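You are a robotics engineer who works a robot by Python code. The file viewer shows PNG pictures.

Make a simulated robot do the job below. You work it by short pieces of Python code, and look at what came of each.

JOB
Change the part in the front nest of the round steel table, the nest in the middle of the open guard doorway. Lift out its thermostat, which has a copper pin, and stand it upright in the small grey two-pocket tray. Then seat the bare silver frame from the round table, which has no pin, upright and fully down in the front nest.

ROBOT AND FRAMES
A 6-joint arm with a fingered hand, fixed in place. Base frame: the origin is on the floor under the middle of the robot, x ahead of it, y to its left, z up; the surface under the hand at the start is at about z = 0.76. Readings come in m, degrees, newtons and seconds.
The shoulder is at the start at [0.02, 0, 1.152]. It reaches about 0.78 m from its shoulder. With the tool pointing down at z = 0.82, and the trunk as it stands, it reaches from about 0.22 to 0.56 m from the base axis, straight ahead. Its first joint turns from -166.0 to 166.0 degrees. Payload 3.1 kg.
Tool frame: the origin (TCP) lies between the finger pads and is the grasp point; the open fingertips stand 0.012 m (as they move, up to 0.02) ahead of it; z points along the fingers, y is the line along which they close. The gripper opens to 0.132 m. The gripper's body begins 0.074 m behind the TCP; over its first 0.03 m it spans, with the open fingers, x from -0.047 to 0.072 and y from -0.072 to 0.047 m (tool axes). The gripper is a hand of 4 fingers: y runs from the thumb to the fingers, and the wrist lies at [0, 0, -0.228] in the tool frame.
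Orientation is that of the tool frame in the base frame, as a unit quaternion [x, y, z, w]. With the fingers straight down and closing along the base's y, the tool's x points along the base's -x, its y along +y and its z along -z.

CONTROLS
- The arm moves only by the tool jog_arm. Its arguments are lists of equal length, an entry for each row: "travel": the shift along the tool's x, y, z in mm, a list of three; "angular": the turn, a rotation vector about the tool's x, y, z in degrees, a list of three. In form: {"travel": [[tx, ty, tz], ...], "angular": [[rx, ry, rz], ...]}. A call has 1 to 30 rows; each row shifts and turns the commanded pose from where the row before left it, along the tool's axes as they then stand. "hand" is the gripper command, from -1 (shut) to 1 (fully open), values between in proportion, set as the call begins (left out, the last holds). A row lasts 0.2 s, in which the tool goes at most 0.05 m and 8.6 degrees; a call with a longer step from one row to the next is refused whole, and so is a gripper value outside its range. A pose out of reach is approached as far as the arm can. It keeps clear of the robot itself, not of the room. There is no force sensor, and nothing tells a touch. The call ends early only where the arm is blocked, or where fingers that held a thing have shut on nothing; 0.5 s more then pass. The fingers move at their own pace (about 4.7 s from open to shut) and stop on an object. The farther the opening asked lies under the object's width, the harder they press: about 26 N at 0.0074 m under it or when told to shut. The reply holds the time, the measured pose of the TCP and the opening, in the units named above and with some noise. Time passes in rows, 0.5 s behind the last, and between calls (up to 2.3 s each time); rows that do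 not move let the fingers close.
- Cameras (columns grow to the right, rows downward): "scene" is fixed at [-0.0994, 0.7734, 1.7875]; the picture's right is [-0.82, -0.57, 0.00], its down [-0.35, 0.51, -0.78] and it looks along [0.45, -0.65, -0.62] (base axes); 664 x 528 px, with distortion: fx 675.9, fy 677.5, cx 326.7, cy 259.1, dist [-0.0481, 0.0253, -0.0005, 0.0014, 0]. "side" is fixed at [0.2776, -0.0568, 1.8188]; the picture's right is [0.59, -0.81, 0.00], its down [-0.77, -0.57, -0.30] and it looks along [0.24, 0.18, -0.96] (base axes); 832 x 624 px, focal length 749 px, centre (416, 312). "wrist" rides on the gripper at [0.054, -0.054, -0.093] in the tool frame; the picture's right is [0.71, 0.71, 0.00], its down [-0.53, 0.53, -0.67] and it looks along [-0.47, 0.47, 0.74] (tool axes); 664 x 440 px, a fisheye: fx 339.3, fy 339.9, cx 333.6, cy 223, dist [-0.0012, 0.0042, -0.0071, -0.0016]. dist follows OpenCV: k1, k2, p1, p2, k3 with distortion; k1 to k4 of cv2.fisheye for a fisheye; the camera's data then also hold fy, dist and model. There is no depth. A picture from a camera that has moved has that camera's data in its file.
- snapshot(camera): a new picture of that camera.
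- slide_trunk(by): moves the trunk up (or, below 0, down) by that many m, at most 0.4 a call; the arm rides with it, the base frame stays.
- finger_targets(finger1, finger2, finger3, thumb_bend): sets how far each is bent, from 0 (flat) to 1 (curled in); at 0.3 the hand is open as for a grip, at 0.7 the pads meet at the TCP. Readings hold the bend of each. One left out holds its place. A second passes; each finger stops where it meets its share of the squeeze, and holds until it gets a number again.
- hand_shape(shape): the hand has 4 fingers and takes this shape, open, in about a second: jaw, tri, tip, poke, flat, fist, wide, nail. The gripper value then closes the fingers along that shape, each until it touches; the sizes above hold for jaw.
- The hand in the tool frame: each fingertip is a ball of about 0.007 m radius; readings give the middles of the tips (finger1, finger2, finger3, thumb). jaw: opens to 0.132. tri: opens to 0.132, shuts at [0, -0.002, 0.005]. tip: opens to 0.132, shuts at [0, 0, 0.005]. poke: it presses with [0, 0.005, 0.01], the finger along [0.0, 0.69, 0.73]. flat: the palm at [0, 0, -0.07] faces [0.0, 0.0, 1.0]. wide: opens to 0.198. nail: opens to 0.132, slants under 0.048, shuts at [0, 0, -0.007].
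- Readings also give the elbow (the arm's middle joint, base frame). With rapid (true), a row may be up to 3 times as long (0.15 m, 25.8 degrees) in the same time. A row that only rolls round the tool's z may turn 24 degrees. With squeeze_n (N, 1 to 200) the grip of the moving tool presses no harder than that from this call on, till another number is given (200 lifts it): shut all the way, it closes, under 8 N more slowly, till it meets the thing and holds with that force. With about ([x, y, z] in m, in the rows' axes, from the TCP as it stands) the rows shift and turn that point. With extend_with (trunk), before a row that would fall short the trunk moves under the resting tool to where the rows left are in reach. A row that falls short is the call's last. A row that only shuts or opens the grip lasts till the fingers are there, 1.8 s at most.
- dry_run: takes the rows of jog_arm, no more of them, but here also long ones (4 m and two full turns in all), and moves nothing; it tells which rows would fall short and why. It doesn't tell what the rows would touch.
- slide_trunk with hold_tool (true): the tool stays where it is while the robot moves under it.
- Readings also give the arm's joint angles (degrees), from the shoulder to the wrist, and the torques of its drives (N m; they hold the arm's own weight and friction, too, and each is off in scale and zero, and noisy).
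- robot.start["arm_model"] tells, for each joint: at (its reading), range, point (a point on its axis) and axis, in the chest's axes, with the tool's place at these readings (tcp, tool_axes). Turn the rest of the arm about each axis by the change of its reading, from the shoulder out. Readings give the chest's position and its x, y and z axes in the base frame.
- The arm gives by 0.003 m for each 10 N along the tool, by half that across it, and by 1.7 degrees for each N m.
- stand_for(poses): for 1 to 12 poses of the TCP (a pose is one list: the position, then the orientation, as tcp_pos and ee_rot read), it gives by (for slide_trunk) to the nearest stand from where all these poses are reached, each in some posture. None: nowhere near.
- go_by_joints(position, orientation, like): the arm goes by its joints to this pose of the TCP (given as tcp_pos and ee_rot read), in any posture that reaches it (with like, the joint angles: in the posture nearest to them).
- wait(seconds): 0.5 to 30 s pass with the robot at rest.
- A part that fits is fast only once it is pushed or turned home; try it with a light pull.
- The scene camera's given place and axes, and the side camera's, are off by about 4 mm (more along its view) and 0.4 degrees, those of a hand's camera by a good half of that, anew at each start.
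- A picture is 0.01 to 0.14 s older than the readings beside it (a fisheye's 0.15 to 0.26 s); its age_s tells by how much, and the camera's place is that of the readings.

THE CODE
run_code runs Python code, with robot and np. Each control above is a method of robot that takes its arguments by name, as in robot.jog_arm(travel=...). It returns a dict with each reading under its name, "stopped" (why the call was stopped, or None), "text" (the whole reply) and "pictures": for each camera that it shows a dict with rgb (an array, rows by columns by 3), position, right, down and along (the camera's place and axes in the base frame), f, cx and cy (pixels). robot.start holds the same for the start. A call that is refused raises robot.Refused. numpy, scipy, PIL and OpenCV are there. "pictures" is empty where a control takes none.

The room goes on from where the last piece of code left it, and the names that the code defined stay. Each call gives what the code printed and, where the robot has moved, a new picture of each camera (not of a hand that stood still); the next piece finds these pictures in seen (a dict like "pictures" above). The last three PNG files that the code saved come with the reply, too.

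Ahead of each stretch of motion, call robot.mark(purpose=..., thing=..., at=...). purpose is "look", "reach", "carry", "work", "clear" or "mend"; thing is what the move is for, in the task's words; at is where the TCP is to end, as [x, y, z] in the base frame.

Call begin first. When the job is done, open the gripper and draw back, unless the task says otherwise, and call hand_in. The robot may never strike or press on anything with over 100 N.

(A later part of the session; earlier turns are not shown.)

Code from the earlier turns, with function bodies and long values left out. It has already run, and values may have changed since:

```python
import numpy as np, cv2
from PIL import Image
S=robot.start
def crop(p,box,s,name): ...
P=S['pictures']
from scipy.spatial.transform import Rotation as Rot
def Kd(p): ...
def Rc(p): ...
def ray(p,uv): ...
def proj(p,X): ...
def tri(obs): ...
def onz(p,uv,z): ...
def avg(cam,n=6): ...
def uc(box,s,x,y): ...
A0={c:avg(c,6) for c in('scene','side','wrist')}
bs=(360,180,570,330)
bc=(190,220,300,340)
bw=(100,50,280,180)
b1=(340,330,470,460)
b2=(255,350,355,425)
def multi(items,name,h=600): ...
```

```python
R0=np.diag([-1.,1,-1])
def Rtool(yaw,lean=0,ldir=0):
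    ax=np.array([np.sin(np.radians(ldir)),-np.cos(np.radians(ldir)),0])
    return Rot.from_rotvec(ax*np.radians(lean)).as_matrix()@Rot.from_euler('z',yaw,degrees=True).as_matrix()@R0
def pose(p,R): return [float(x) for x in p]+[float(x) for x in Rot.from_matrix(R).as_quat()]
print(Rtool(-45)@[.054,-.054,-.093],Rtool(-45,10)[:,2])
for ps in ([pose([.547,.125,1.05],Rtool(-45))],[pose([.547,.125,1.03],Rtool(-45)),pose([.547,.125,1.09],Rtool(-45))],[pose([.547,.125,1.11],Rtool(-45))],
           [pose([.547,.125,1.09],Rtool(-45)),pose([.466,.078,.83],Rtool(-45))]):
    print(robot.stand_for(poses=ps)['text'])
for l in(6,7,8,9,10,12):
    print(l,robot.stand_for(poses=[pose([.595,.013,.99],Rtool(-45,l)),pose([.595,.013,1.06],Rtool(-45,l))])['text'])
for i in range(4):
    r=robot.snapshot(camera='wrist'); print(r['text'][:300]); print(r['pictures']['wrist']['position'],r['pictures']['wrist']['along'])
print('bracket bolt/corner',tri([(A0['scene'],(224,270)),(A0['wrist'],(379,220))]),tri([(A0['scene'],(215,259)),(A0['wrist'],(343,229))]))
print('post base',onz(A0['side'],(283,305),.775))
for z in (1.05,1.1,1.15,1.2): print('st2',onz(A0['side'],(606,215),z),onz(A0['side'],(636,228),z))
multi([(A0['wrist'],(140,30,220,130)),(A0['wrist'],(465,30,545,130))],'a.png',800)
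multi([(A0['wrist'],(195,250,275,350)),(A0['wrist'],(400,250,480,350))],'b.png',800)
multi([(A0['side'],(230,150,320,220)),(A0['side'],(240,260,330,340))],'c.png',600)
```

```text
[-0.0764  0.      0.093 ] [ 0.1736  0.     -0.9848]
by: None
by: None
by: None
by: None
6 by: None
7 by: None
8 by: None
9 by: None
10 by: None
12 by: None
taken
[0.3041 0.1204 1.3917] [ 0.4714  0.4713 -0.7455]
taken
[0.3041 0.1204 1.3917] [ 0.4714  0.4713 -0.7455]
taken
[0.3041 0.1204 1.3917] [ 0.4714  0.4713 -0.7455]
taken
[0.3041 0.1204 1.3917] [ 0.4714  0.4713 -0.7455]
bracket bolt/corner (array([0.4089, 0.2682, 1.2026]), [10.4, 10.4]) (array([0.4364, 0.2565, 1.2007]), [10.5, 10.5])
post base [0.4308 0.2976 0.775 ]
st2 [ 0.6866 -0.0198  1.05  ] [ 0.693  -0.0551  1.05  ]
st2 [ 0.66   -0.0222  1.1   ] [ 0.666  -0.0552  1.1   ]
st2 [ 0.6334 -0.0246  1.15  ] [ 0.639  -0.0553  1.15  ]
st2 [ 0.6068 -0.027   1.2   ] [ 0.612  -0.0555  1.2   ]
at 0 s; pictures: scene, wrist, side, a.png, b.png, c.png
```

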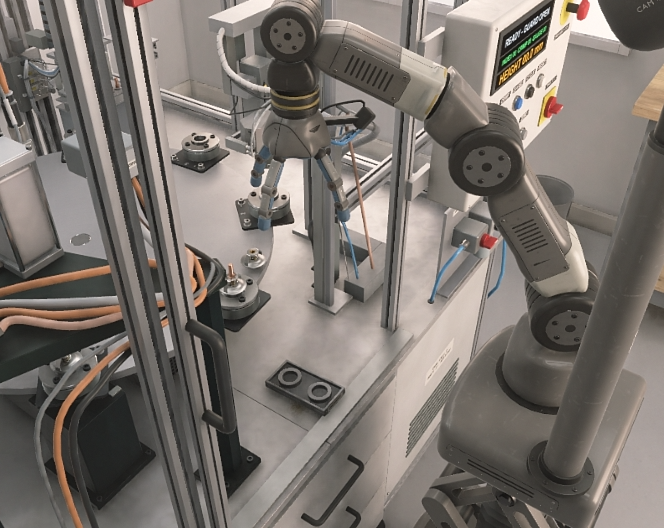

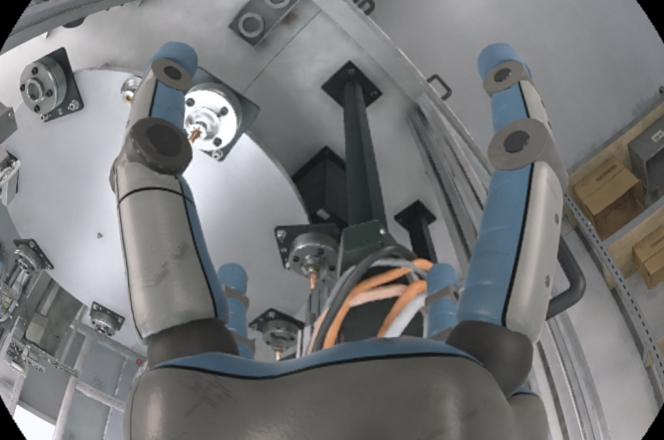

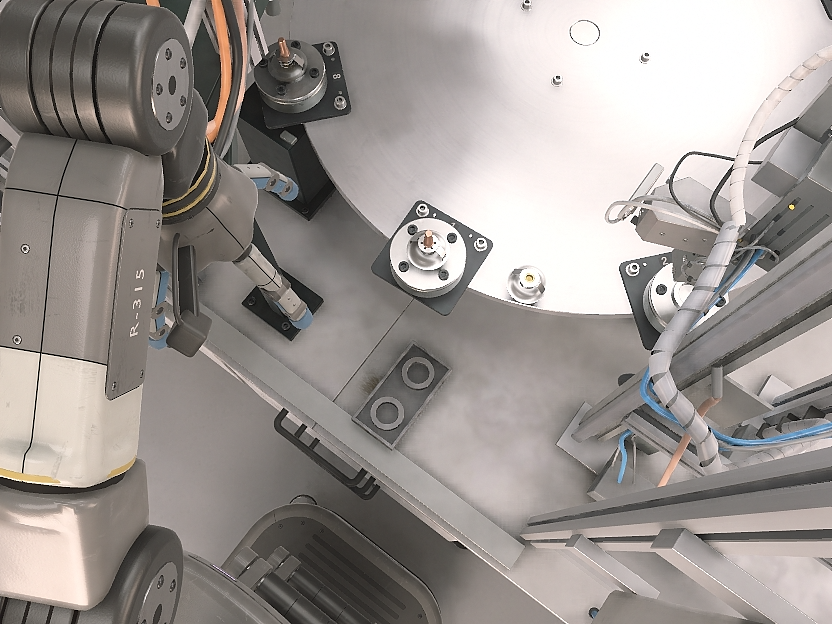

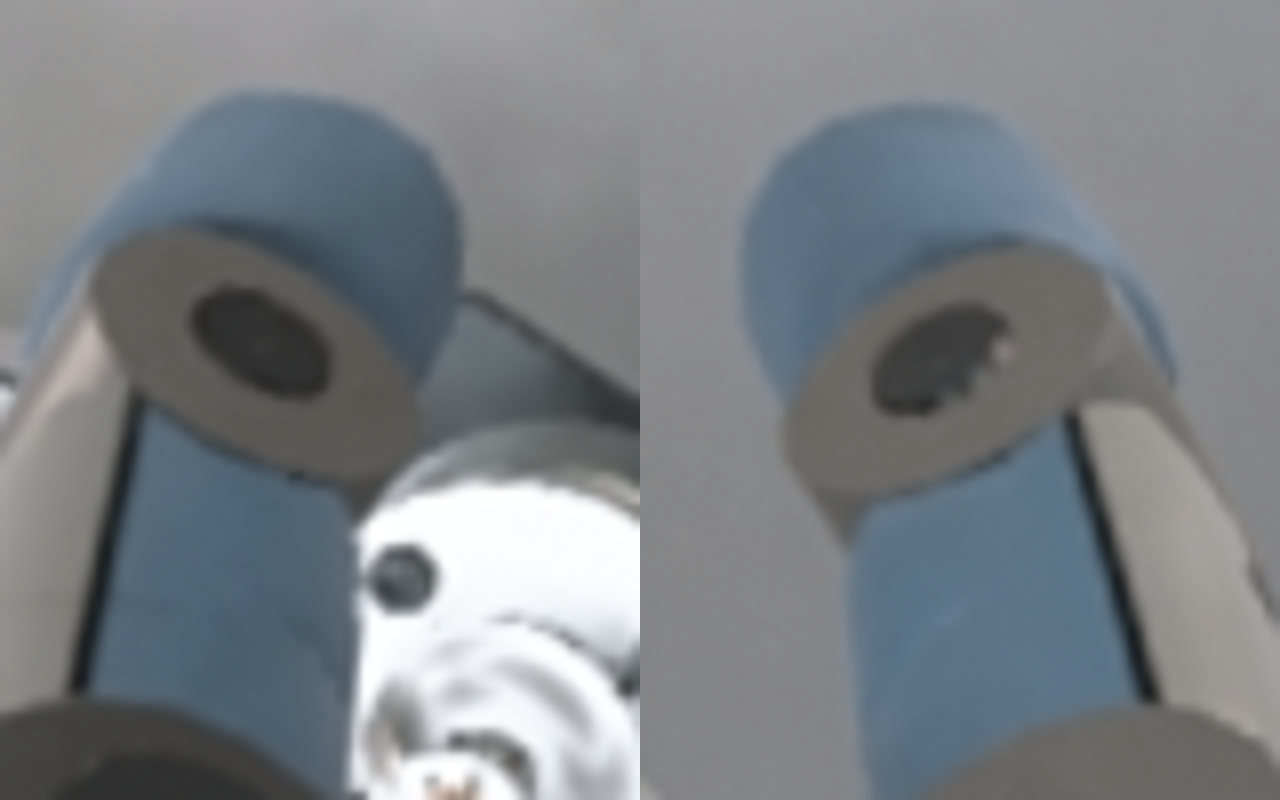

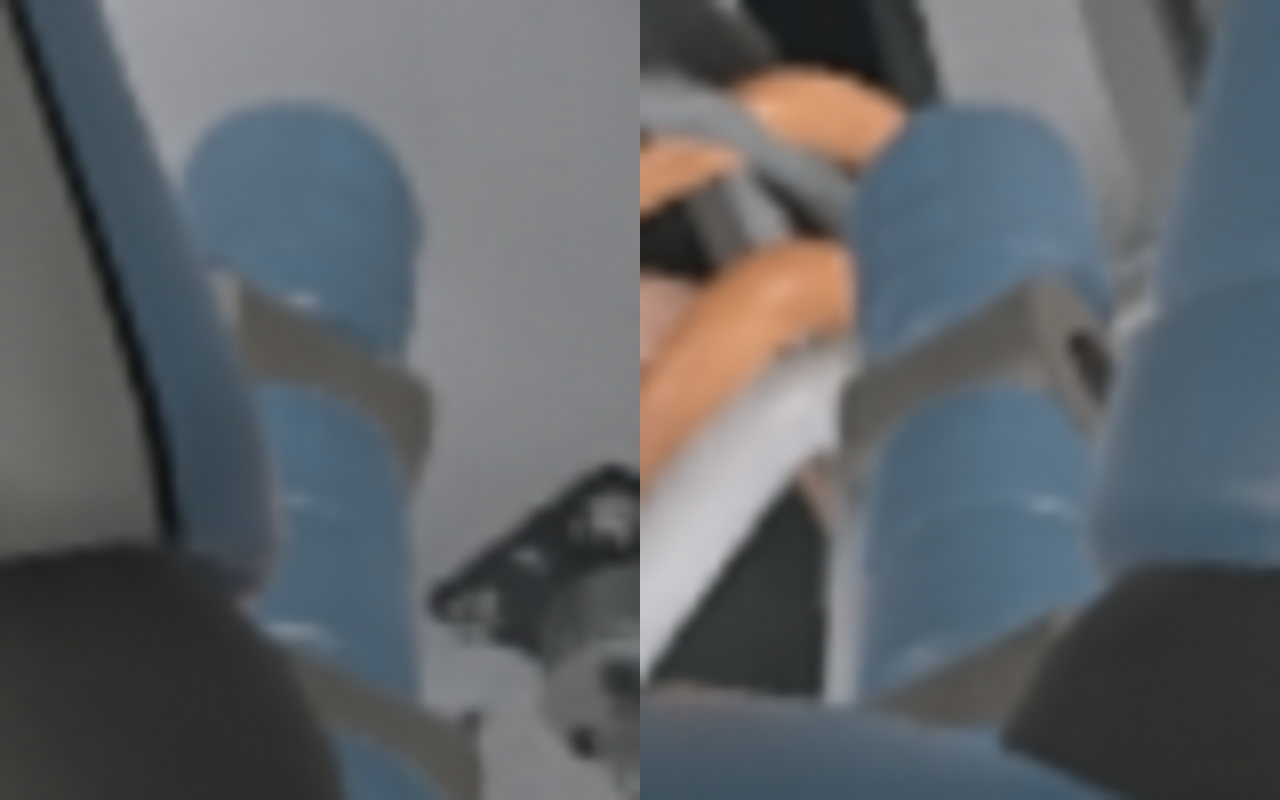

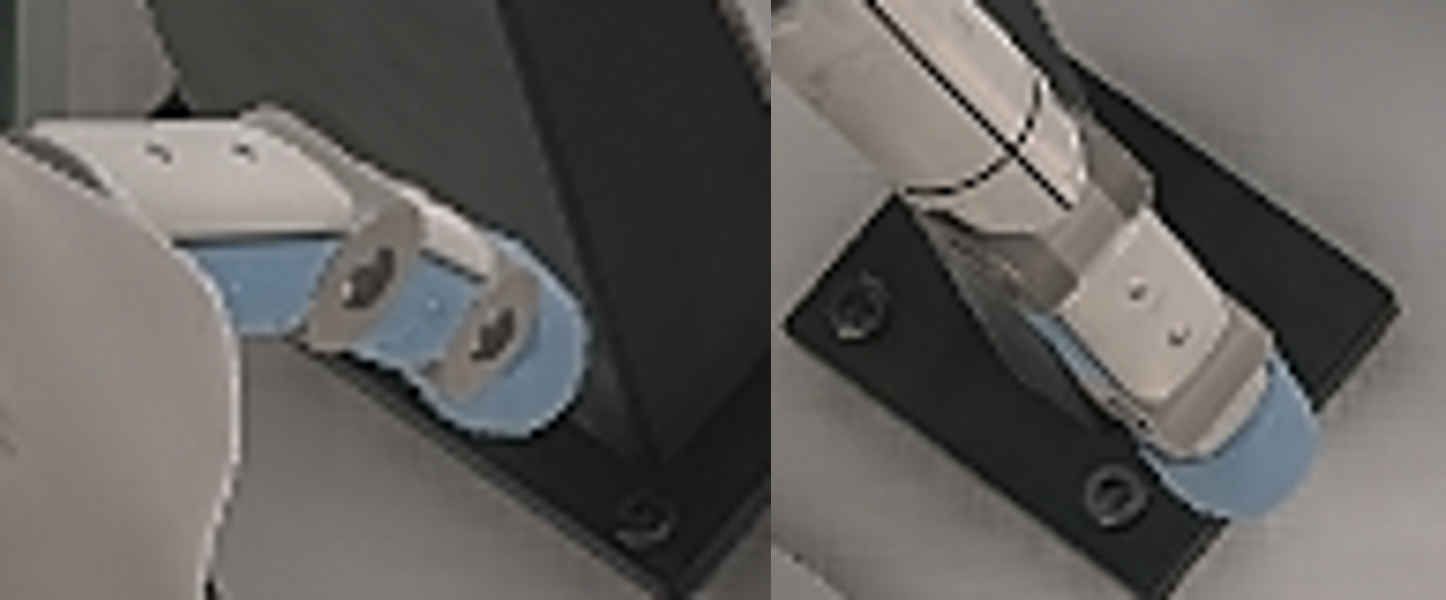

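```python
pc=np.array(S['tcp_pos']);Rcmd=Rot.from_quat(S['ee_rot']).as_matrix()
def rows_of(poses,p0=None,R_0=None):
    p=pc if p0 is None else p0;R=Rcmd if R_0 is None else R_0;T=[];A=[]
    for q,Q in poses:
        T.append([float(x) for x in R.T@(np.array(q)-p)*1000]);A.append([float(x) for x in Rot.from_matrix(R.T@Q).as_rotvec(degrees=True)])
        p=np.array(q);R=Q
    return T,A
def dry(poses):
    T,A=rows_of(poses); return robot.dry_run(travel=T,angular=A)['text']
for l in(0,3,5,8,10,15,20,25,30):
    print('nest',l,robot.stand_for(poses=[pose([.547,.125,1.03],Rtool(-45,l,13)),pose([.547,.125,1.09],Rtool(-45,l,13))])['text'])
for l in(12,14,16,18,20,25,30):
    print('frame',l,robot.stand_for(poses=[pose([.595,.013,.99],Rtool(-45,l)),pose([.595,.013,1.06],Rtool(-45,l))])['text'])
for l in(0,5,10,15): print(l,dry([([.547,.125,1.05],Rtool(-45,l,13))]))
for l in(8,10,12,15,20): print(l,dry([([.595,.013,.99],Rtool(-45,l))]))
```

```text
nest 0 by: None
nest 3 by: None
nest 5 by: None
nest 8 by: 0.1
nest 10 by: 0.1
nest 15 by: 0.1
nest 20 by: 0.1
nest 25 by: 0.1
nest 30 by: 0.1
frame 12 by: None
frame 14 by: None
frame 16 by: 0.1
frame 18 by: 0.1
frame 20 by: 0.1
frame 25 by: 0.1
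frame 30 by: 0.1
0 would fall short: row 1 (row 1: the arm is stretched; short by 0.015 m and 2.0 degrees; the last pose is in reach with the trunk moved by 0.05 m; with extend_with the robot looks for a place from which the rows are in reach)
fingertips at the last pose, as now bent (base frame): [[0.495, 0.175, 1.047], [0.597, 0.175, 1.047], [0.597, 0.074, 1.047], [0.494, 0.073, 1.047]]
5 every row is in reach
fingertips at the last pose, as now bent (base frame): [[0.496, 0.176, 1.044], [0.597, 0.175, 1.052], [0.597, 0.074, 1.05], [0.495, 0.073, 1.041]]
10 every row is in reach
fingertips at the last pose, as now bent (base frame): [[0.497, 0.176, 1.04], [0.597, 0.175, 1.058], [0.597, 0.074, 1.053], [0.496, 0.073, 1.036]]
15 every row is in reach
fingertips at the last pose, as now bent (base frame): [[0.498, 0.176, 1.037], [0.596, 0.175, 1.063], [0.597, 0.074, 1.057], [0.498, 0.074, 1.031]]
8 every row is in reach
fingertips at the last pose, as now bent (base frame): [[0.544, 0.064, 0.98], [0.645, 0.064, 0.994], [0.645, -0.038, 0.994], [0.544, -0.039, 0.979]]
10 every row is in reach
fingertips at the last pose, as now bent (base frame): [[0.545, 0.064, 0.978], [0.645, 0.063, 0.996], [0.645, -0.038, 0.995], [0.544, -0.039, 0.978]]
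12 every row is in reach
fingertips at the last pose, as now bent (base frame): [[0.545, 0.064, 0.976], [0.645, 0.063, 0.997], [0.645, -0.038, 0.997], [0.545, -0.039, 0.976]]
15 every row is in reach
fingertips at the last pose, as now bent (base frame): [[0.546, 0.064, 0.974], [0.644, 0.063, 1.0], [0.644, -0.038, 1.0], [0.545, -0.039, 0.973]]
20 every row is in reach
fingertips at the last pose, as now bent (base frame): [[0.548, 0.064, 0.97], [0.644, 0.063, 1.004], [0.644, -0.038, 1.004], [0.547, -0.039, 0.969]]
at 0 s; pictures: scene, wrist, side
```

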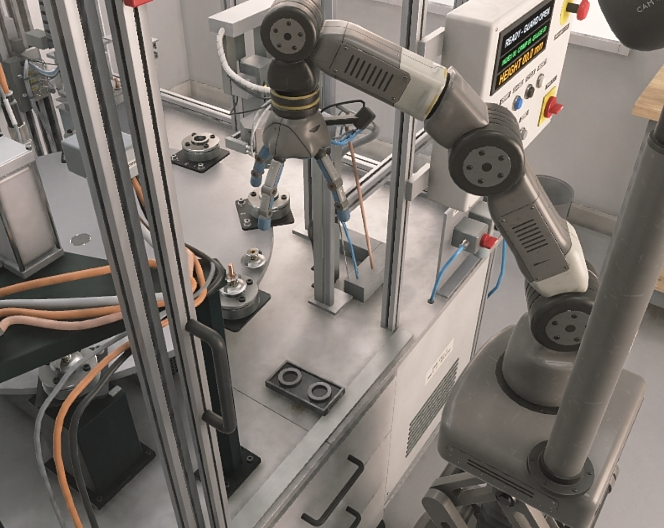

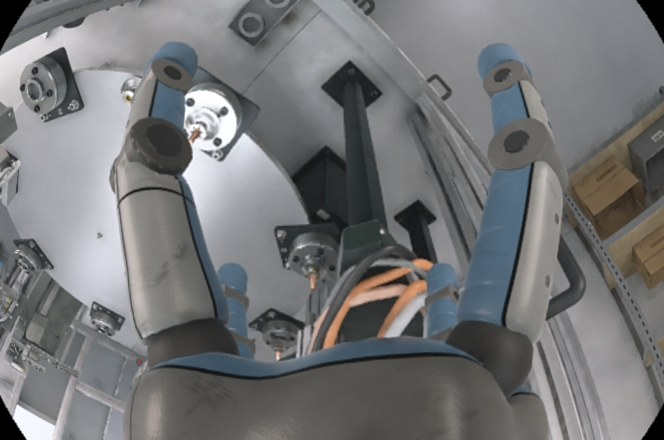

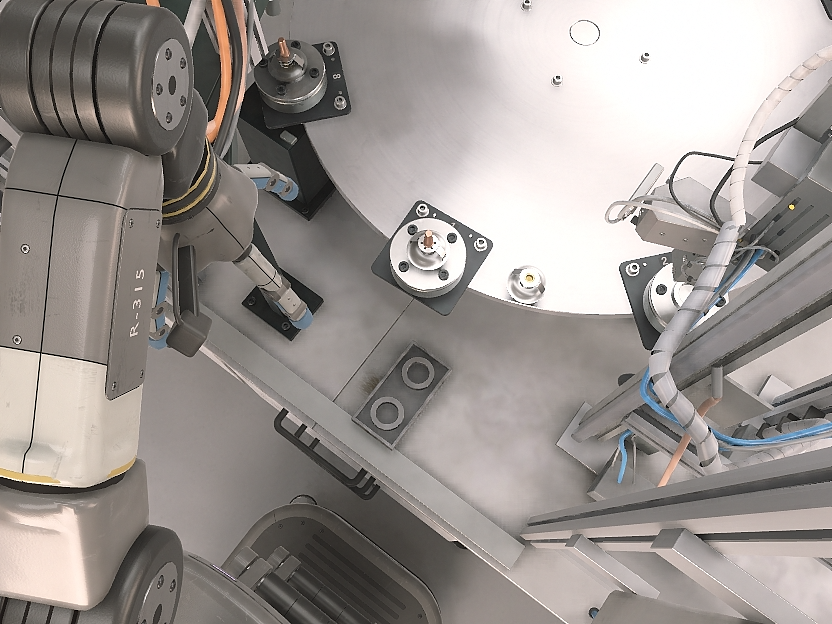

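```python
from scipy.spatial.transform import Slerp
from scipy.special import comb
def show(r):
    print('stopped',r['stopped'],'| tcp',r['tcp_pos'],'cmd',pc,'| rot err',Rot.from_matrix(Rot.from_quat(r['ee_rot']).as_matrix()@Rcmd.T).as_rotvec(degrees=True).round(2),'| open',r['opening'])
    print(' tips',r['fingertips'],'\n q',r['joint angles'],'tq',r['joint torques'],'chest',r['chest position'])
def ease(n):
    t=np.arange(1,n+1)/n; return .5-.5*np.cos(np.pi*t)
def bez(ctrl,R1=None,n=8,p0=None,R_0=None,s=None):
    p0=pc if p0 is None else p0;R_0=Rcmd if R_0 is None else R_0
    C=np.array([p0]+[np.array(c,float) for c in ctrl]);m=len(C)-1
    u=np.linspace(0,1,400);B=np.stack([comb(m,k)*u**k*(1-u)**(m-k) for k in range(m+1)],1)@C
    L=np.r_[0,np.cumsum(np.linalg.norm(np.diff(B,axis=0),axis=1))]+u*1e-9;L/=L[-1]
    s=ease(n) if s is None else s
    sl=Slerp([0,1],Rot.from_matrix([R_0,R_0 if R1 is None else R1]))
    return [(np.array([np.interp(x,L,B[:,k]) for k in range(3)]),sl(min(x,1.)).as_matrix()) for x in s]
def go(poses,**kw):
    global pc,Rcmd,last
    T,A=rows_of(poses); r=robot.jog_arm(travel=T,angular=A,**kw)
    if r['stopped']: pc=np.array(r['tcp_pos']);Rcmd=Rot.from_quat(r['ee_rot']).as_matrix();print(r['text'])
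    else: pc=np.array(poses[-1][0],float);Rcmd=poses[-1][1]
    last=r;show(r);return r
robot.mark(purpose='reach',thing='thermostat in the front nest',at=[.547,.125,1.05])
r=robot.slide_trunk(by=0.1,hold_tool=True);show(r)
path=bez([[.39,.13,1.265],[.455,.122,1.17]],Rtool(-45),10)
print(dry(path))
if not r['stopped']:
    r=go(path,hand=0.5)
    print(r['text'],list(r['pictures']))
    W1=avg('wrist',4);r1=r
```

```text
stopped None | tcp [0.3586, 0.1732, 1.2971] cmd [0.3585 0.1731 1.2986] | rot err [-0.11  0.    0.  ] | open 0.1318
 tips [[0.0713, 0.0004, 0.0045], [0.0005, 0.0723, 0.005], [-0.072, -0.0002, 0.0048], [0.0, -0.0733, 0.005]] 
 q [-27.1, 15.9, 0.0, 77.1, 0.0, 87.0, -62.9] tq [-0.29, -11.25, -0.17, -3.03, -0.04, -0.03, 0.03] chest [0.0006, 0.0023, 1.2527]
every row is in reach
fingertips at the last pose, as now bent (base frame): [[0.403, 0.172, 1.167], [0.505, 0.172, 1.167], [0.505, 0.07, 1.167], [0.402, 0.07, 1.167]]
stopped None | tcp [0.4541, 0.1219, 1.1726] cmd [0.455 0.122 1.17 ] | rot err [ 0.26  0.02 -0.03] | open 0.0965
 tips [[0.0561, 0.0002, 0.0054], [-0.0003, 0.0565, 0.0052], [-0.0562, 0.0005, 0.0048], [0.0, -0.0561, 0.0049]] 
 q [-15.3, 34.3, 0.0, 75.5, 0.3, 70.0, -29.7] tq [-0.29, -15.14, -0.41, -3.33, -0.02, -0.02, 0.07] chest [0.001, 0.0022, 1.2524]
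clock: 5.4
tcp_pos: [0.4541, 0.1219, 1.1726]
ee_rot: [0.383, 0.924, 0.002, -0.001]
opening: 0.0965
shape: jaw
bend: [0.4, 0.4, 0.4, 0.41]
fingertips: [[0.0561, 0.0002, 0.0054], [-0.0003, 0.0565, 0.0052], [-0.0562, 0.0005, 0.0048], [0.0, -0.0561, 0.0049]]
joint angles: [-15.3, 34.3, 0.0, 75.5, 0.3, 70.0, -29.7]
joint torques: [-0.29, -15.14, -0.41, -3.33, -0.02, -0.02, 0.07]
elbow: [0.1956, 0.0465, 1.459]
joints allow a turn about the tool's z of: [200.0, -140.0]
trunk travel left (down, up): [-0.377, 0.008]
chest position: [0.001, 0.0022, 1.2524]
chest axes: [[1.0, 0.0, -0.0012], [0.0, 1.0, -0.001], [0.0012, 0.001, 1.0]] []
at 5 s; pictures: scene, wrist, side
```

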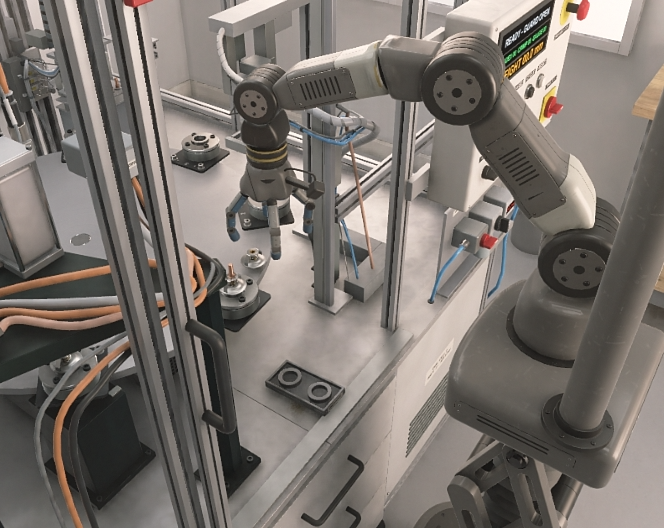

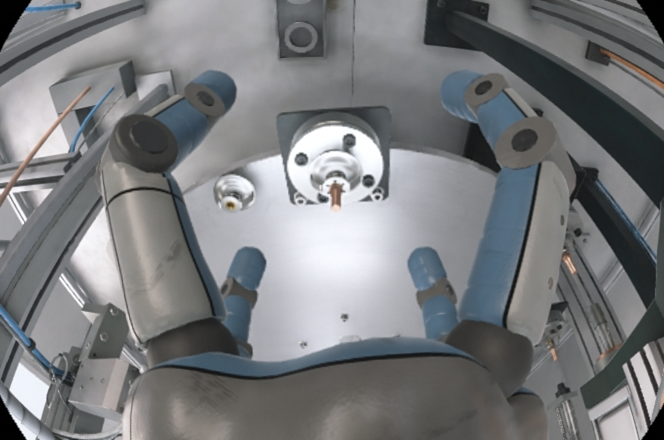

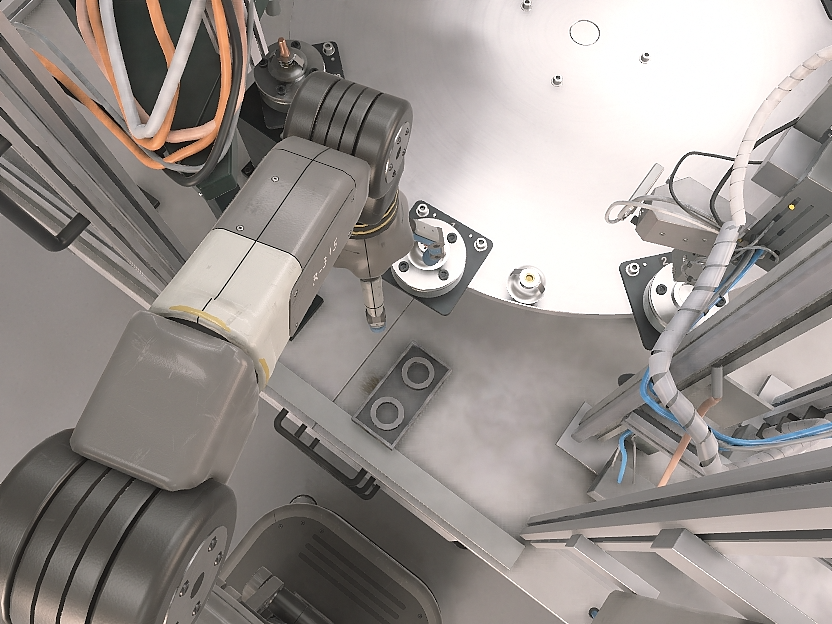

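```python
print(W1['position'],W1['along'],seen['wrist']['position'],seen['wrist']['along'])
W1b=avg('wrist',4);print(W1b['position'],W1b['along'])
A1={c:avg(c,3) for c in('scene','side')}
# camera in tool frame
def cam_in_tool(p,r):
    R=Rot.from_quat(r['ee_rot']).as_matrix(); return R.T@(p['position']-np.array(r['tcp_pos'])),Rc(p)@R
print(cam_in_tool(P['wrist'],S));print(cam_in_tool(W1,r1))
crop(W1b,(270,100,400,220),9,'a.png')
crop(W1b,(205,160,265,220),16,'b.png')
crop(A1['scene'],(210,150,330,270),8,'c.png')
```

```text
[0.377  0.1201 1.2634] [ 0.6684  0.0033 -0.7438] [0.377  0.1201 1.2634] [ 0.6684  0.0033 -0.7438]
[0.377  0.1201 1.2634] [ 0.6684  0.0033 -0.7438]
(array([ 0.0544, -0.0529, -0.093 ]), array([[ 0.7068,  0.7074, -0.0016],
       [-0.5274,  0.5255, -0.6676],
       [-0.4714,  0.4728,  0.7445]]))
(array([ 0.0535, -0.0556, -0.0908]), array([[ 0.7069,  0.7073, -0.0007],
       [-0.5263,  0.5253, -0.6686],
       [-0.4725,  0.473 ,  0.7436]]))
at 5 s; pictures: a.png, b.png, c.png
```

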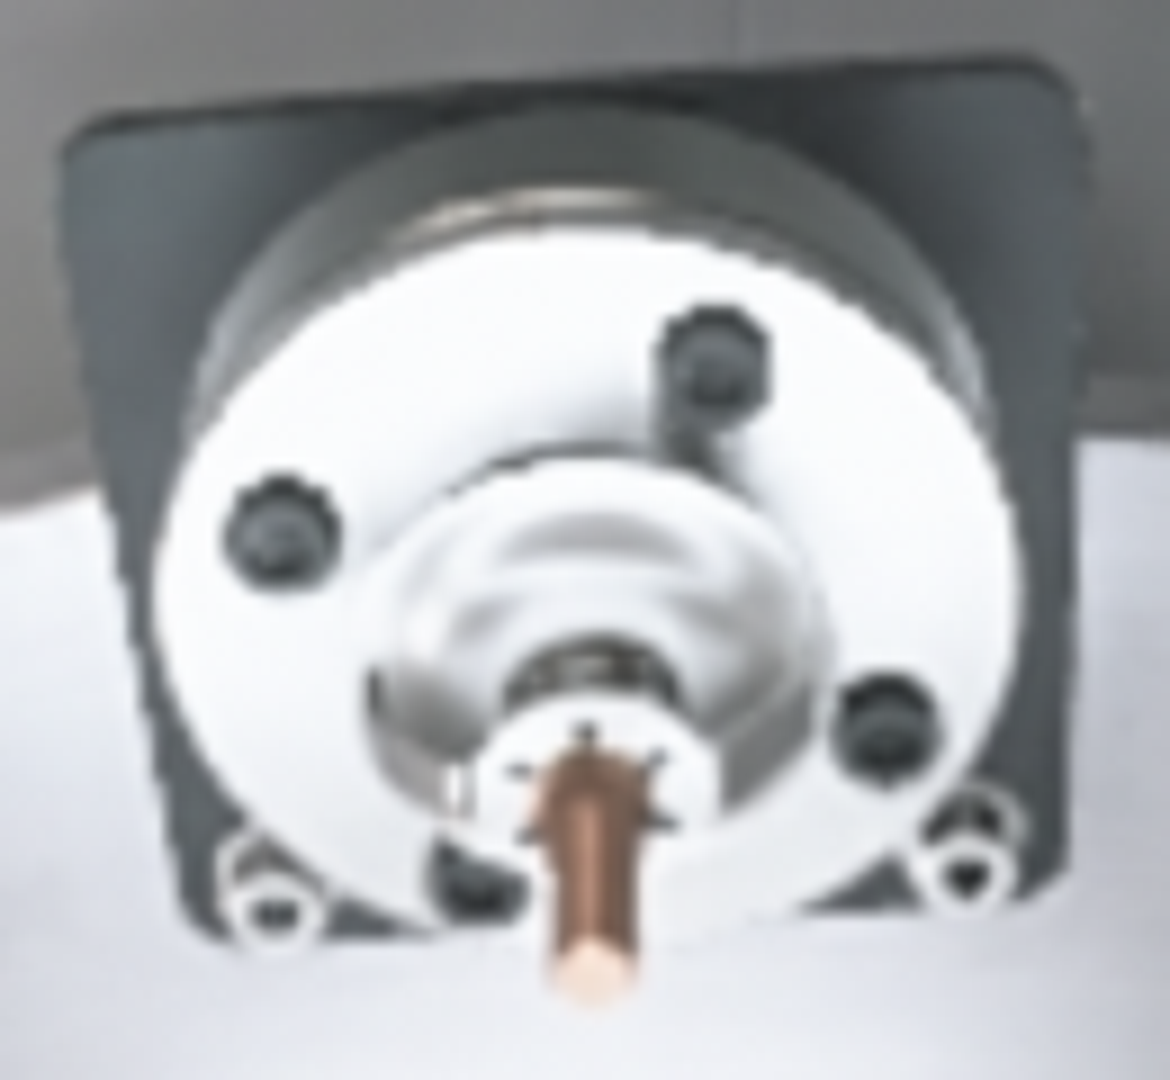

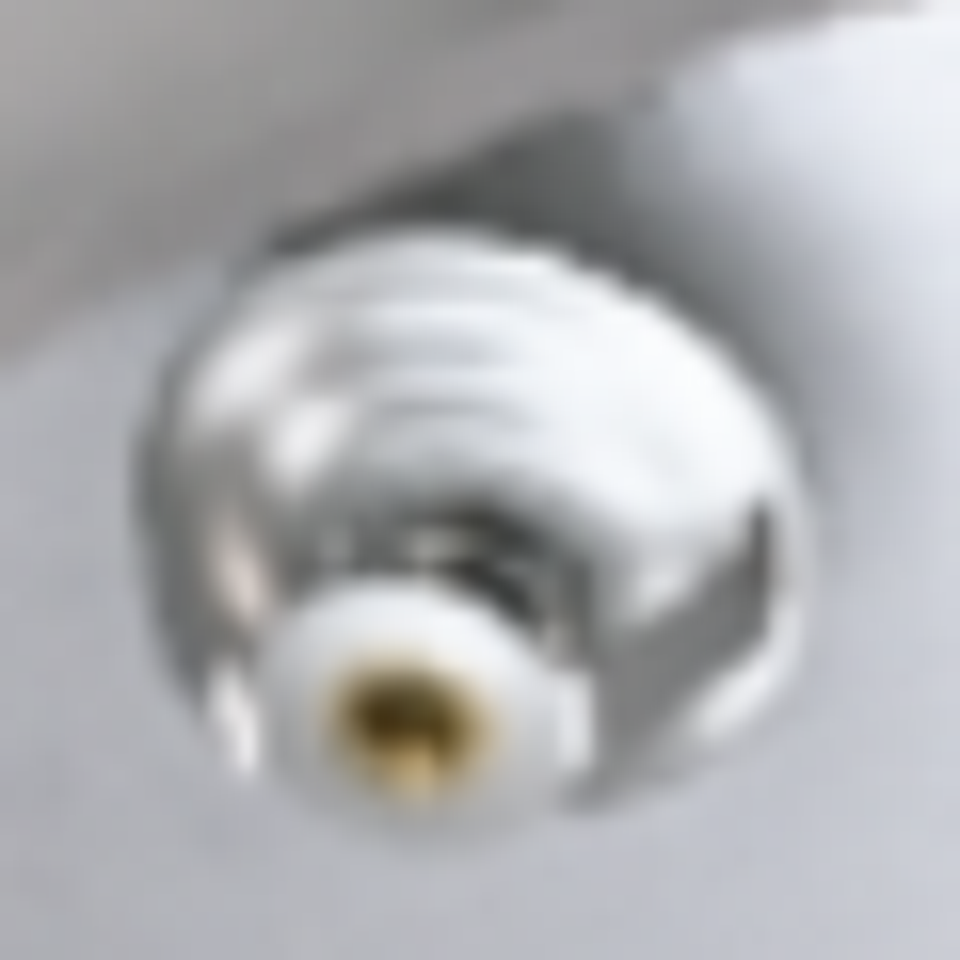

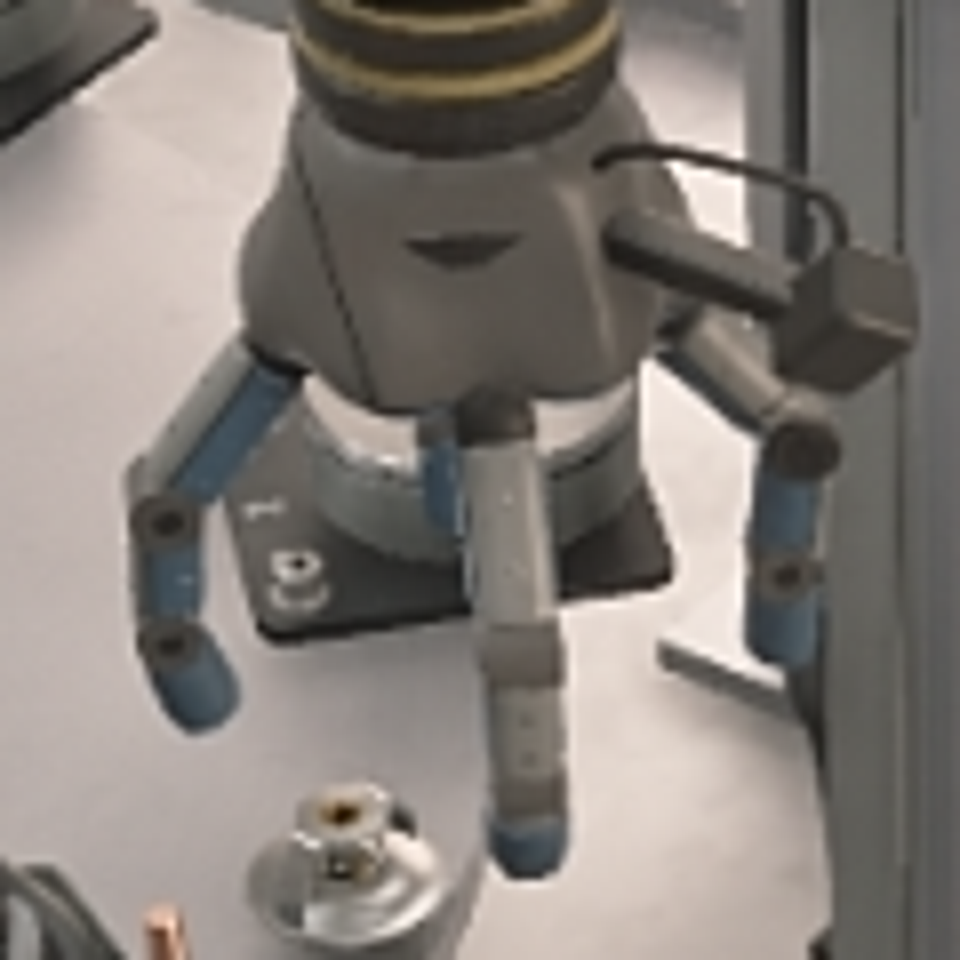

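```python
W1=W1b;W0=A0['wrist'];SD=A0['side'];SC=A0['scene']
bw1=(270,100,400,220);bw1f=(205,160,265,220);bsa=(400,220,460,280);bsb=(496,255,556,315);bca=(205,235,285,335)
OBS={
'pin':{'SD':uc(bsa,12,345,160),'SC':uc(bca,11,280,325),'W1':uc(bw1,9,593,972)},
'cap':{'SD':uc(bsa,12,341,275),'W1':uc(bw1,9,593,800)},
'ftop':{'SD':uc(bsb,12,1122-720,276),'SC':uc(bca,11,526,182),'W0':uc(bw,6,170,288),'W1':uc(bw1f,16,410,728)},
'b1':{'SD':uc(bsa,12,45,550),'SC':uc(bca,11,408,697),'W0':uc(bw,6,743,369),'W1':uc(bw1,9,714,373)},
'b2':{'SD':uc(bsa,12,522,648),'SC':uc(bca,11,491,506),'W0':uc(bw,6,539,318),'W1':uc(bw1,9,280,541)},
'b3':{'SD':uc(bsa,12,624,210),'W1':uc(bw1,9,478,885)},
'b4':{'SD':uc(bsa,12,150,108),'W0':uc(bw,6,704,555),'W1':uc(bw1,9,887,738)},
's1':{'SD':uc(bs,5,312,138),'W0':uc(bw,6,694,639),'W1':uc(bw1,9,965,876)},
's2':{'SD':uc(bs,5,604,310),'W1':uc(bw1,9,272,915)},
}
CAM={'SD':SD,'SC':SC,'W0':W0,'W1':W1}
for k,o in OBS.items(): print(k,tri([(CAM[c],u) for c,u in o.items()]))
path=bez([[.50,.123,1.125],[.535,.123,1.095]],Rtool(-45),7)
print(dry(path+[([.548,.125,1.08],Rtool(-45)),([.548,.125,1.02],Rtool(-45))]))
r2=go(path,hand=0.1)
W2=avg('wrist',4);print(W2['position'],W2['along'],cam_in_tool(W2,r2))
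crop(W2,(230,40,450,240),5,'a.png')
```

```text
pin (array([0.5479, 0.1242, 1.0597]), [1.1, 3.1, 3.5])
cap (array([0.5471, 0.124 , 1.0319]), [1.5, 1.5])
ftop (array([0.5947, 0.0128, 0.995 ]), [0.2, 4.6, 3.0, 1.8])
b1 (array([0.5158, 0.1358, 1.0069]), [1.5, 4.1, 3.2, 2.2])
b2 (array([0.5345, 0.0933, 1.0076]), [1.2, 3.9, 2.5, 2.5])
b3 (array([0.5783, 0.112 , 1.0045]), [1.6, 1.6])
b4 (array([0.5599, 0.1552, 1.0021]), [2.8, 1.6, 1.5])
s1 (array([0.6001, 0.1695, 0.9734]), [3.1, 1.9, 1.3])
s2 (array([0.6043, 0.0862, 0.9768]), [1.7, 1.7])
every row is in reach
fingertips at the last pose, as now bent (base frame): [[0.507, 0.164, 1.017], [0.587, 0.164, 1.017], [0.587, 0.085, 1.017], [0.507, 0.085, 1.017]]
stopped None | tcp [0.5344, 0.1235, 1.0976] cmd [0.535 0.123 1.095] | rot err [ 0.19  0.17 -0.03] | open 0.0721
 tips [[0.0416, -0.0011, 0.0052], [0.0003, 0.0426, 0.005], [-0.0418, 0.0003, 0.0049], [-0.0006, -0.0433, 0.0052]] 
 q [-13.2, 60.4, 0.0, 43.6, 0.3, 75.9, -31.8] tq [0.07, -17.65, -0.55, -3.42, -0.05, -0.17, -0.02] chest [0.0012, 0.001, 1.2531]
[0.4563 0.1231 1.1883] [ 0.6681  0.0014 -0.7441] (array([ 0.0553, -0.0555, -0.0905]), array([[ 0.7059,  0.7083, -0.0005],
       [-0.5259,  0.5236, -0.6703],
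       [-0.4745,  0.4734,  0.7421]]))
at 7 s; pictures: scene, wrist, side, a.png
```

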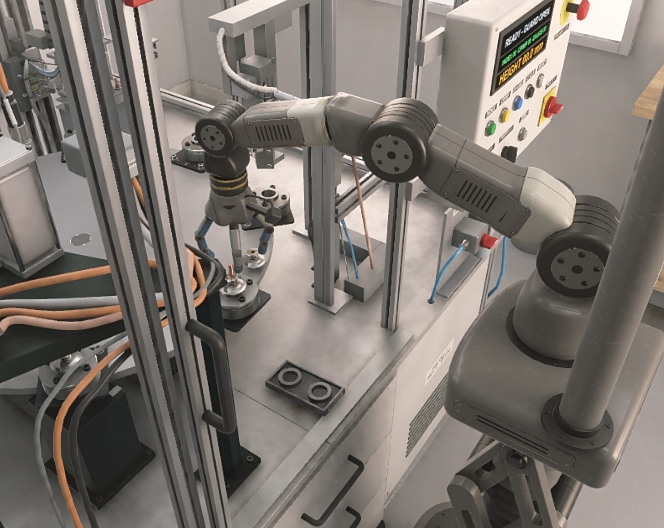

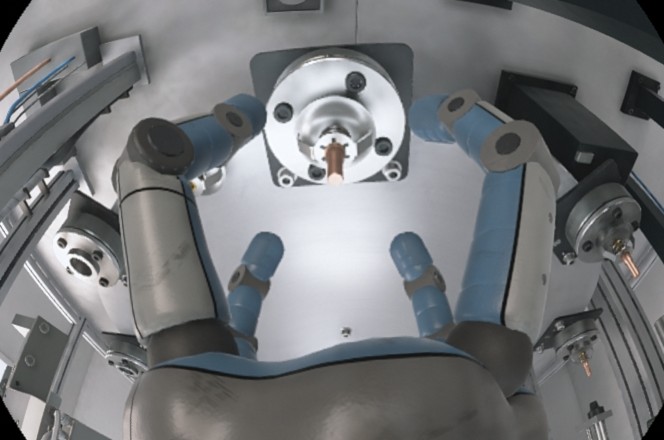

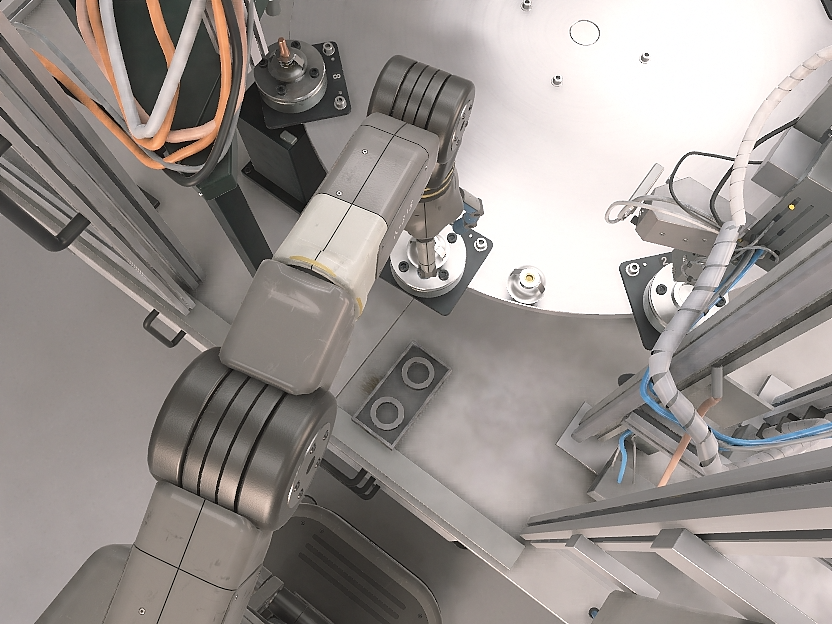

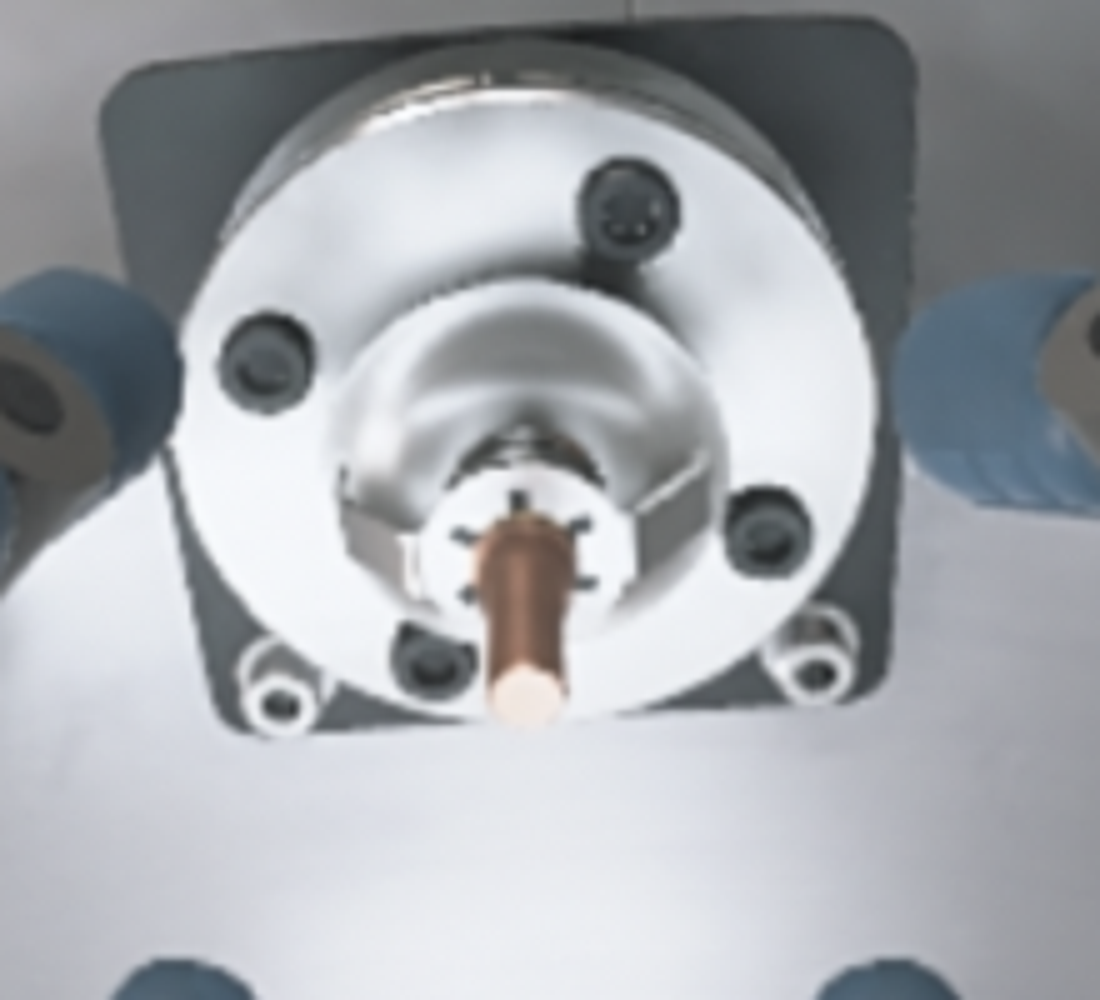

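```python
from scipy.optimize import least_squares
from PIL import ImageDraw
bw2=(230,40,450,240)
for k,u in {'pin':(526,697),'cap':(524,558),'b1':(628,215),'b2':(263,368),'b3':(431,663),'b4':(769,539),'s1':(816,674),'s2':(281,705)}.items(): OBS[k]['W2']=uc(bw2,5,*u)
CAM['W2']=W2
CT=np.array([.0543,-.0543,-.093])
a=np.array([-.472,.472,.7445]);a/=np.linalg.norm(a);rr=np.array([1,1,0])/2**.5;RT=np.array([rr,np.cross(a,rr),a])
def toolcam(p,d=np.zeros(6)):
    q=dict(p);R=RT@Rot.from_rotvec(d[3:]).as_matrix().T
    q['position']=CT+d[:3];q['right'],q['down'],q['along']=R;return q
def tool_of(p):
    R=Rc(p).T@RT; return p['position']-R@CT,R
def circ(c,r,n=(0,0,1),N=72):
    n=np.array(n,float);n/=np.linalg.norm(n);u=np.cross(n,[0,1,0.01]);u/=np.linalg.norm(u);v=np.cross(n,u);t=np.linspace(0,2*np.pi,N)
    return np.array(c)+r*(np.outer(np.cos(t),u)+np.outer(np.sin(t),v))
def over(p,box,s,curves,name=None,gam=1):
    rgb=p['rgb'] if gam==1 else (255*(p['rgb']/255.)**gam).astype(np.uint8)
    im=Image.fromarray(rgb).crop(box);im=im.resize((int(im.width*s),int(im.height*s)),Image.BICUBIC);d=ImageDraw.Draw(im)
    cols=['red','lime','yellow','magenta','cyan','orange','blue']
    for i,C in enumerate(curves):
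        u=(proj(p,C)+.5-np.array(box[:2]))*s-.5
        for x,y in u: d.ellipse([x-1.3,y-1.3,x+1.3,y+1.3],fill=cols[i%7])
    if name: im.save(name)
    return im
def balls(p,tips,r=.007): return [circ(t,r,np.array(t)-p['position']) for t in tips]
q=toolcam(W2);over(q,(200,80,470,290),5,balls(q,r2['fingertips']),'a.png')
q=toolcam(W0);over(q,(140,30,540,310),3.5,balls(q,[[.073,0,.005],[0,.073,.005],[-.073,0,.005],[0,-.073,.005]]),'b.png')
multi([(W0,(225,0,295,50)),(W1,(265,0,335,65))],'c.png',650)
for p in(W0,W1,W2): print(tool_of(p)[0])
for k,o in OBS.items():
    oo=[(CAM[c],u) for c,u in o.items() if c[0]=='W']
    print(k,tri(oo))
```

```text
[0.3583 0.1746 1.2986]
[0.4539 0.1205 1.1705]
[0.5332 0.1233 1.0954]
pin (array([0.5489, 0.1233, 1.0536]), [0.7, 0.7])
cap (array([0.5462, 0.1233, 1.0315]), [0.6, 0.6])
ftop (array([0.5926, 0.0125, 0.9938]), [0.7, 0.7])
b1 (array([0.5202, 0.1355, 0.994 ]), [0.8, 0.8, 0.8])
b2 (array([0.5396, 0.0916, 0.9946]), [0.2, 0.7, 0.5])
b3 (array([0.5803, 0.1112, 1.0001]), [0.6, 0.6])
b4 (array([0.5601, 0.1544, 1.0008]), [0.9, 0.6, 0.8])
s1 (array([0.5942, 0.1672, 0.9805]), [0.6, 0.3, 0.5])
s2 (array([0.6122, 0.0842, 0.964 ]), [1.0, 1.0])
at 7 s; pictures: a.png, b.png, c.png
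```

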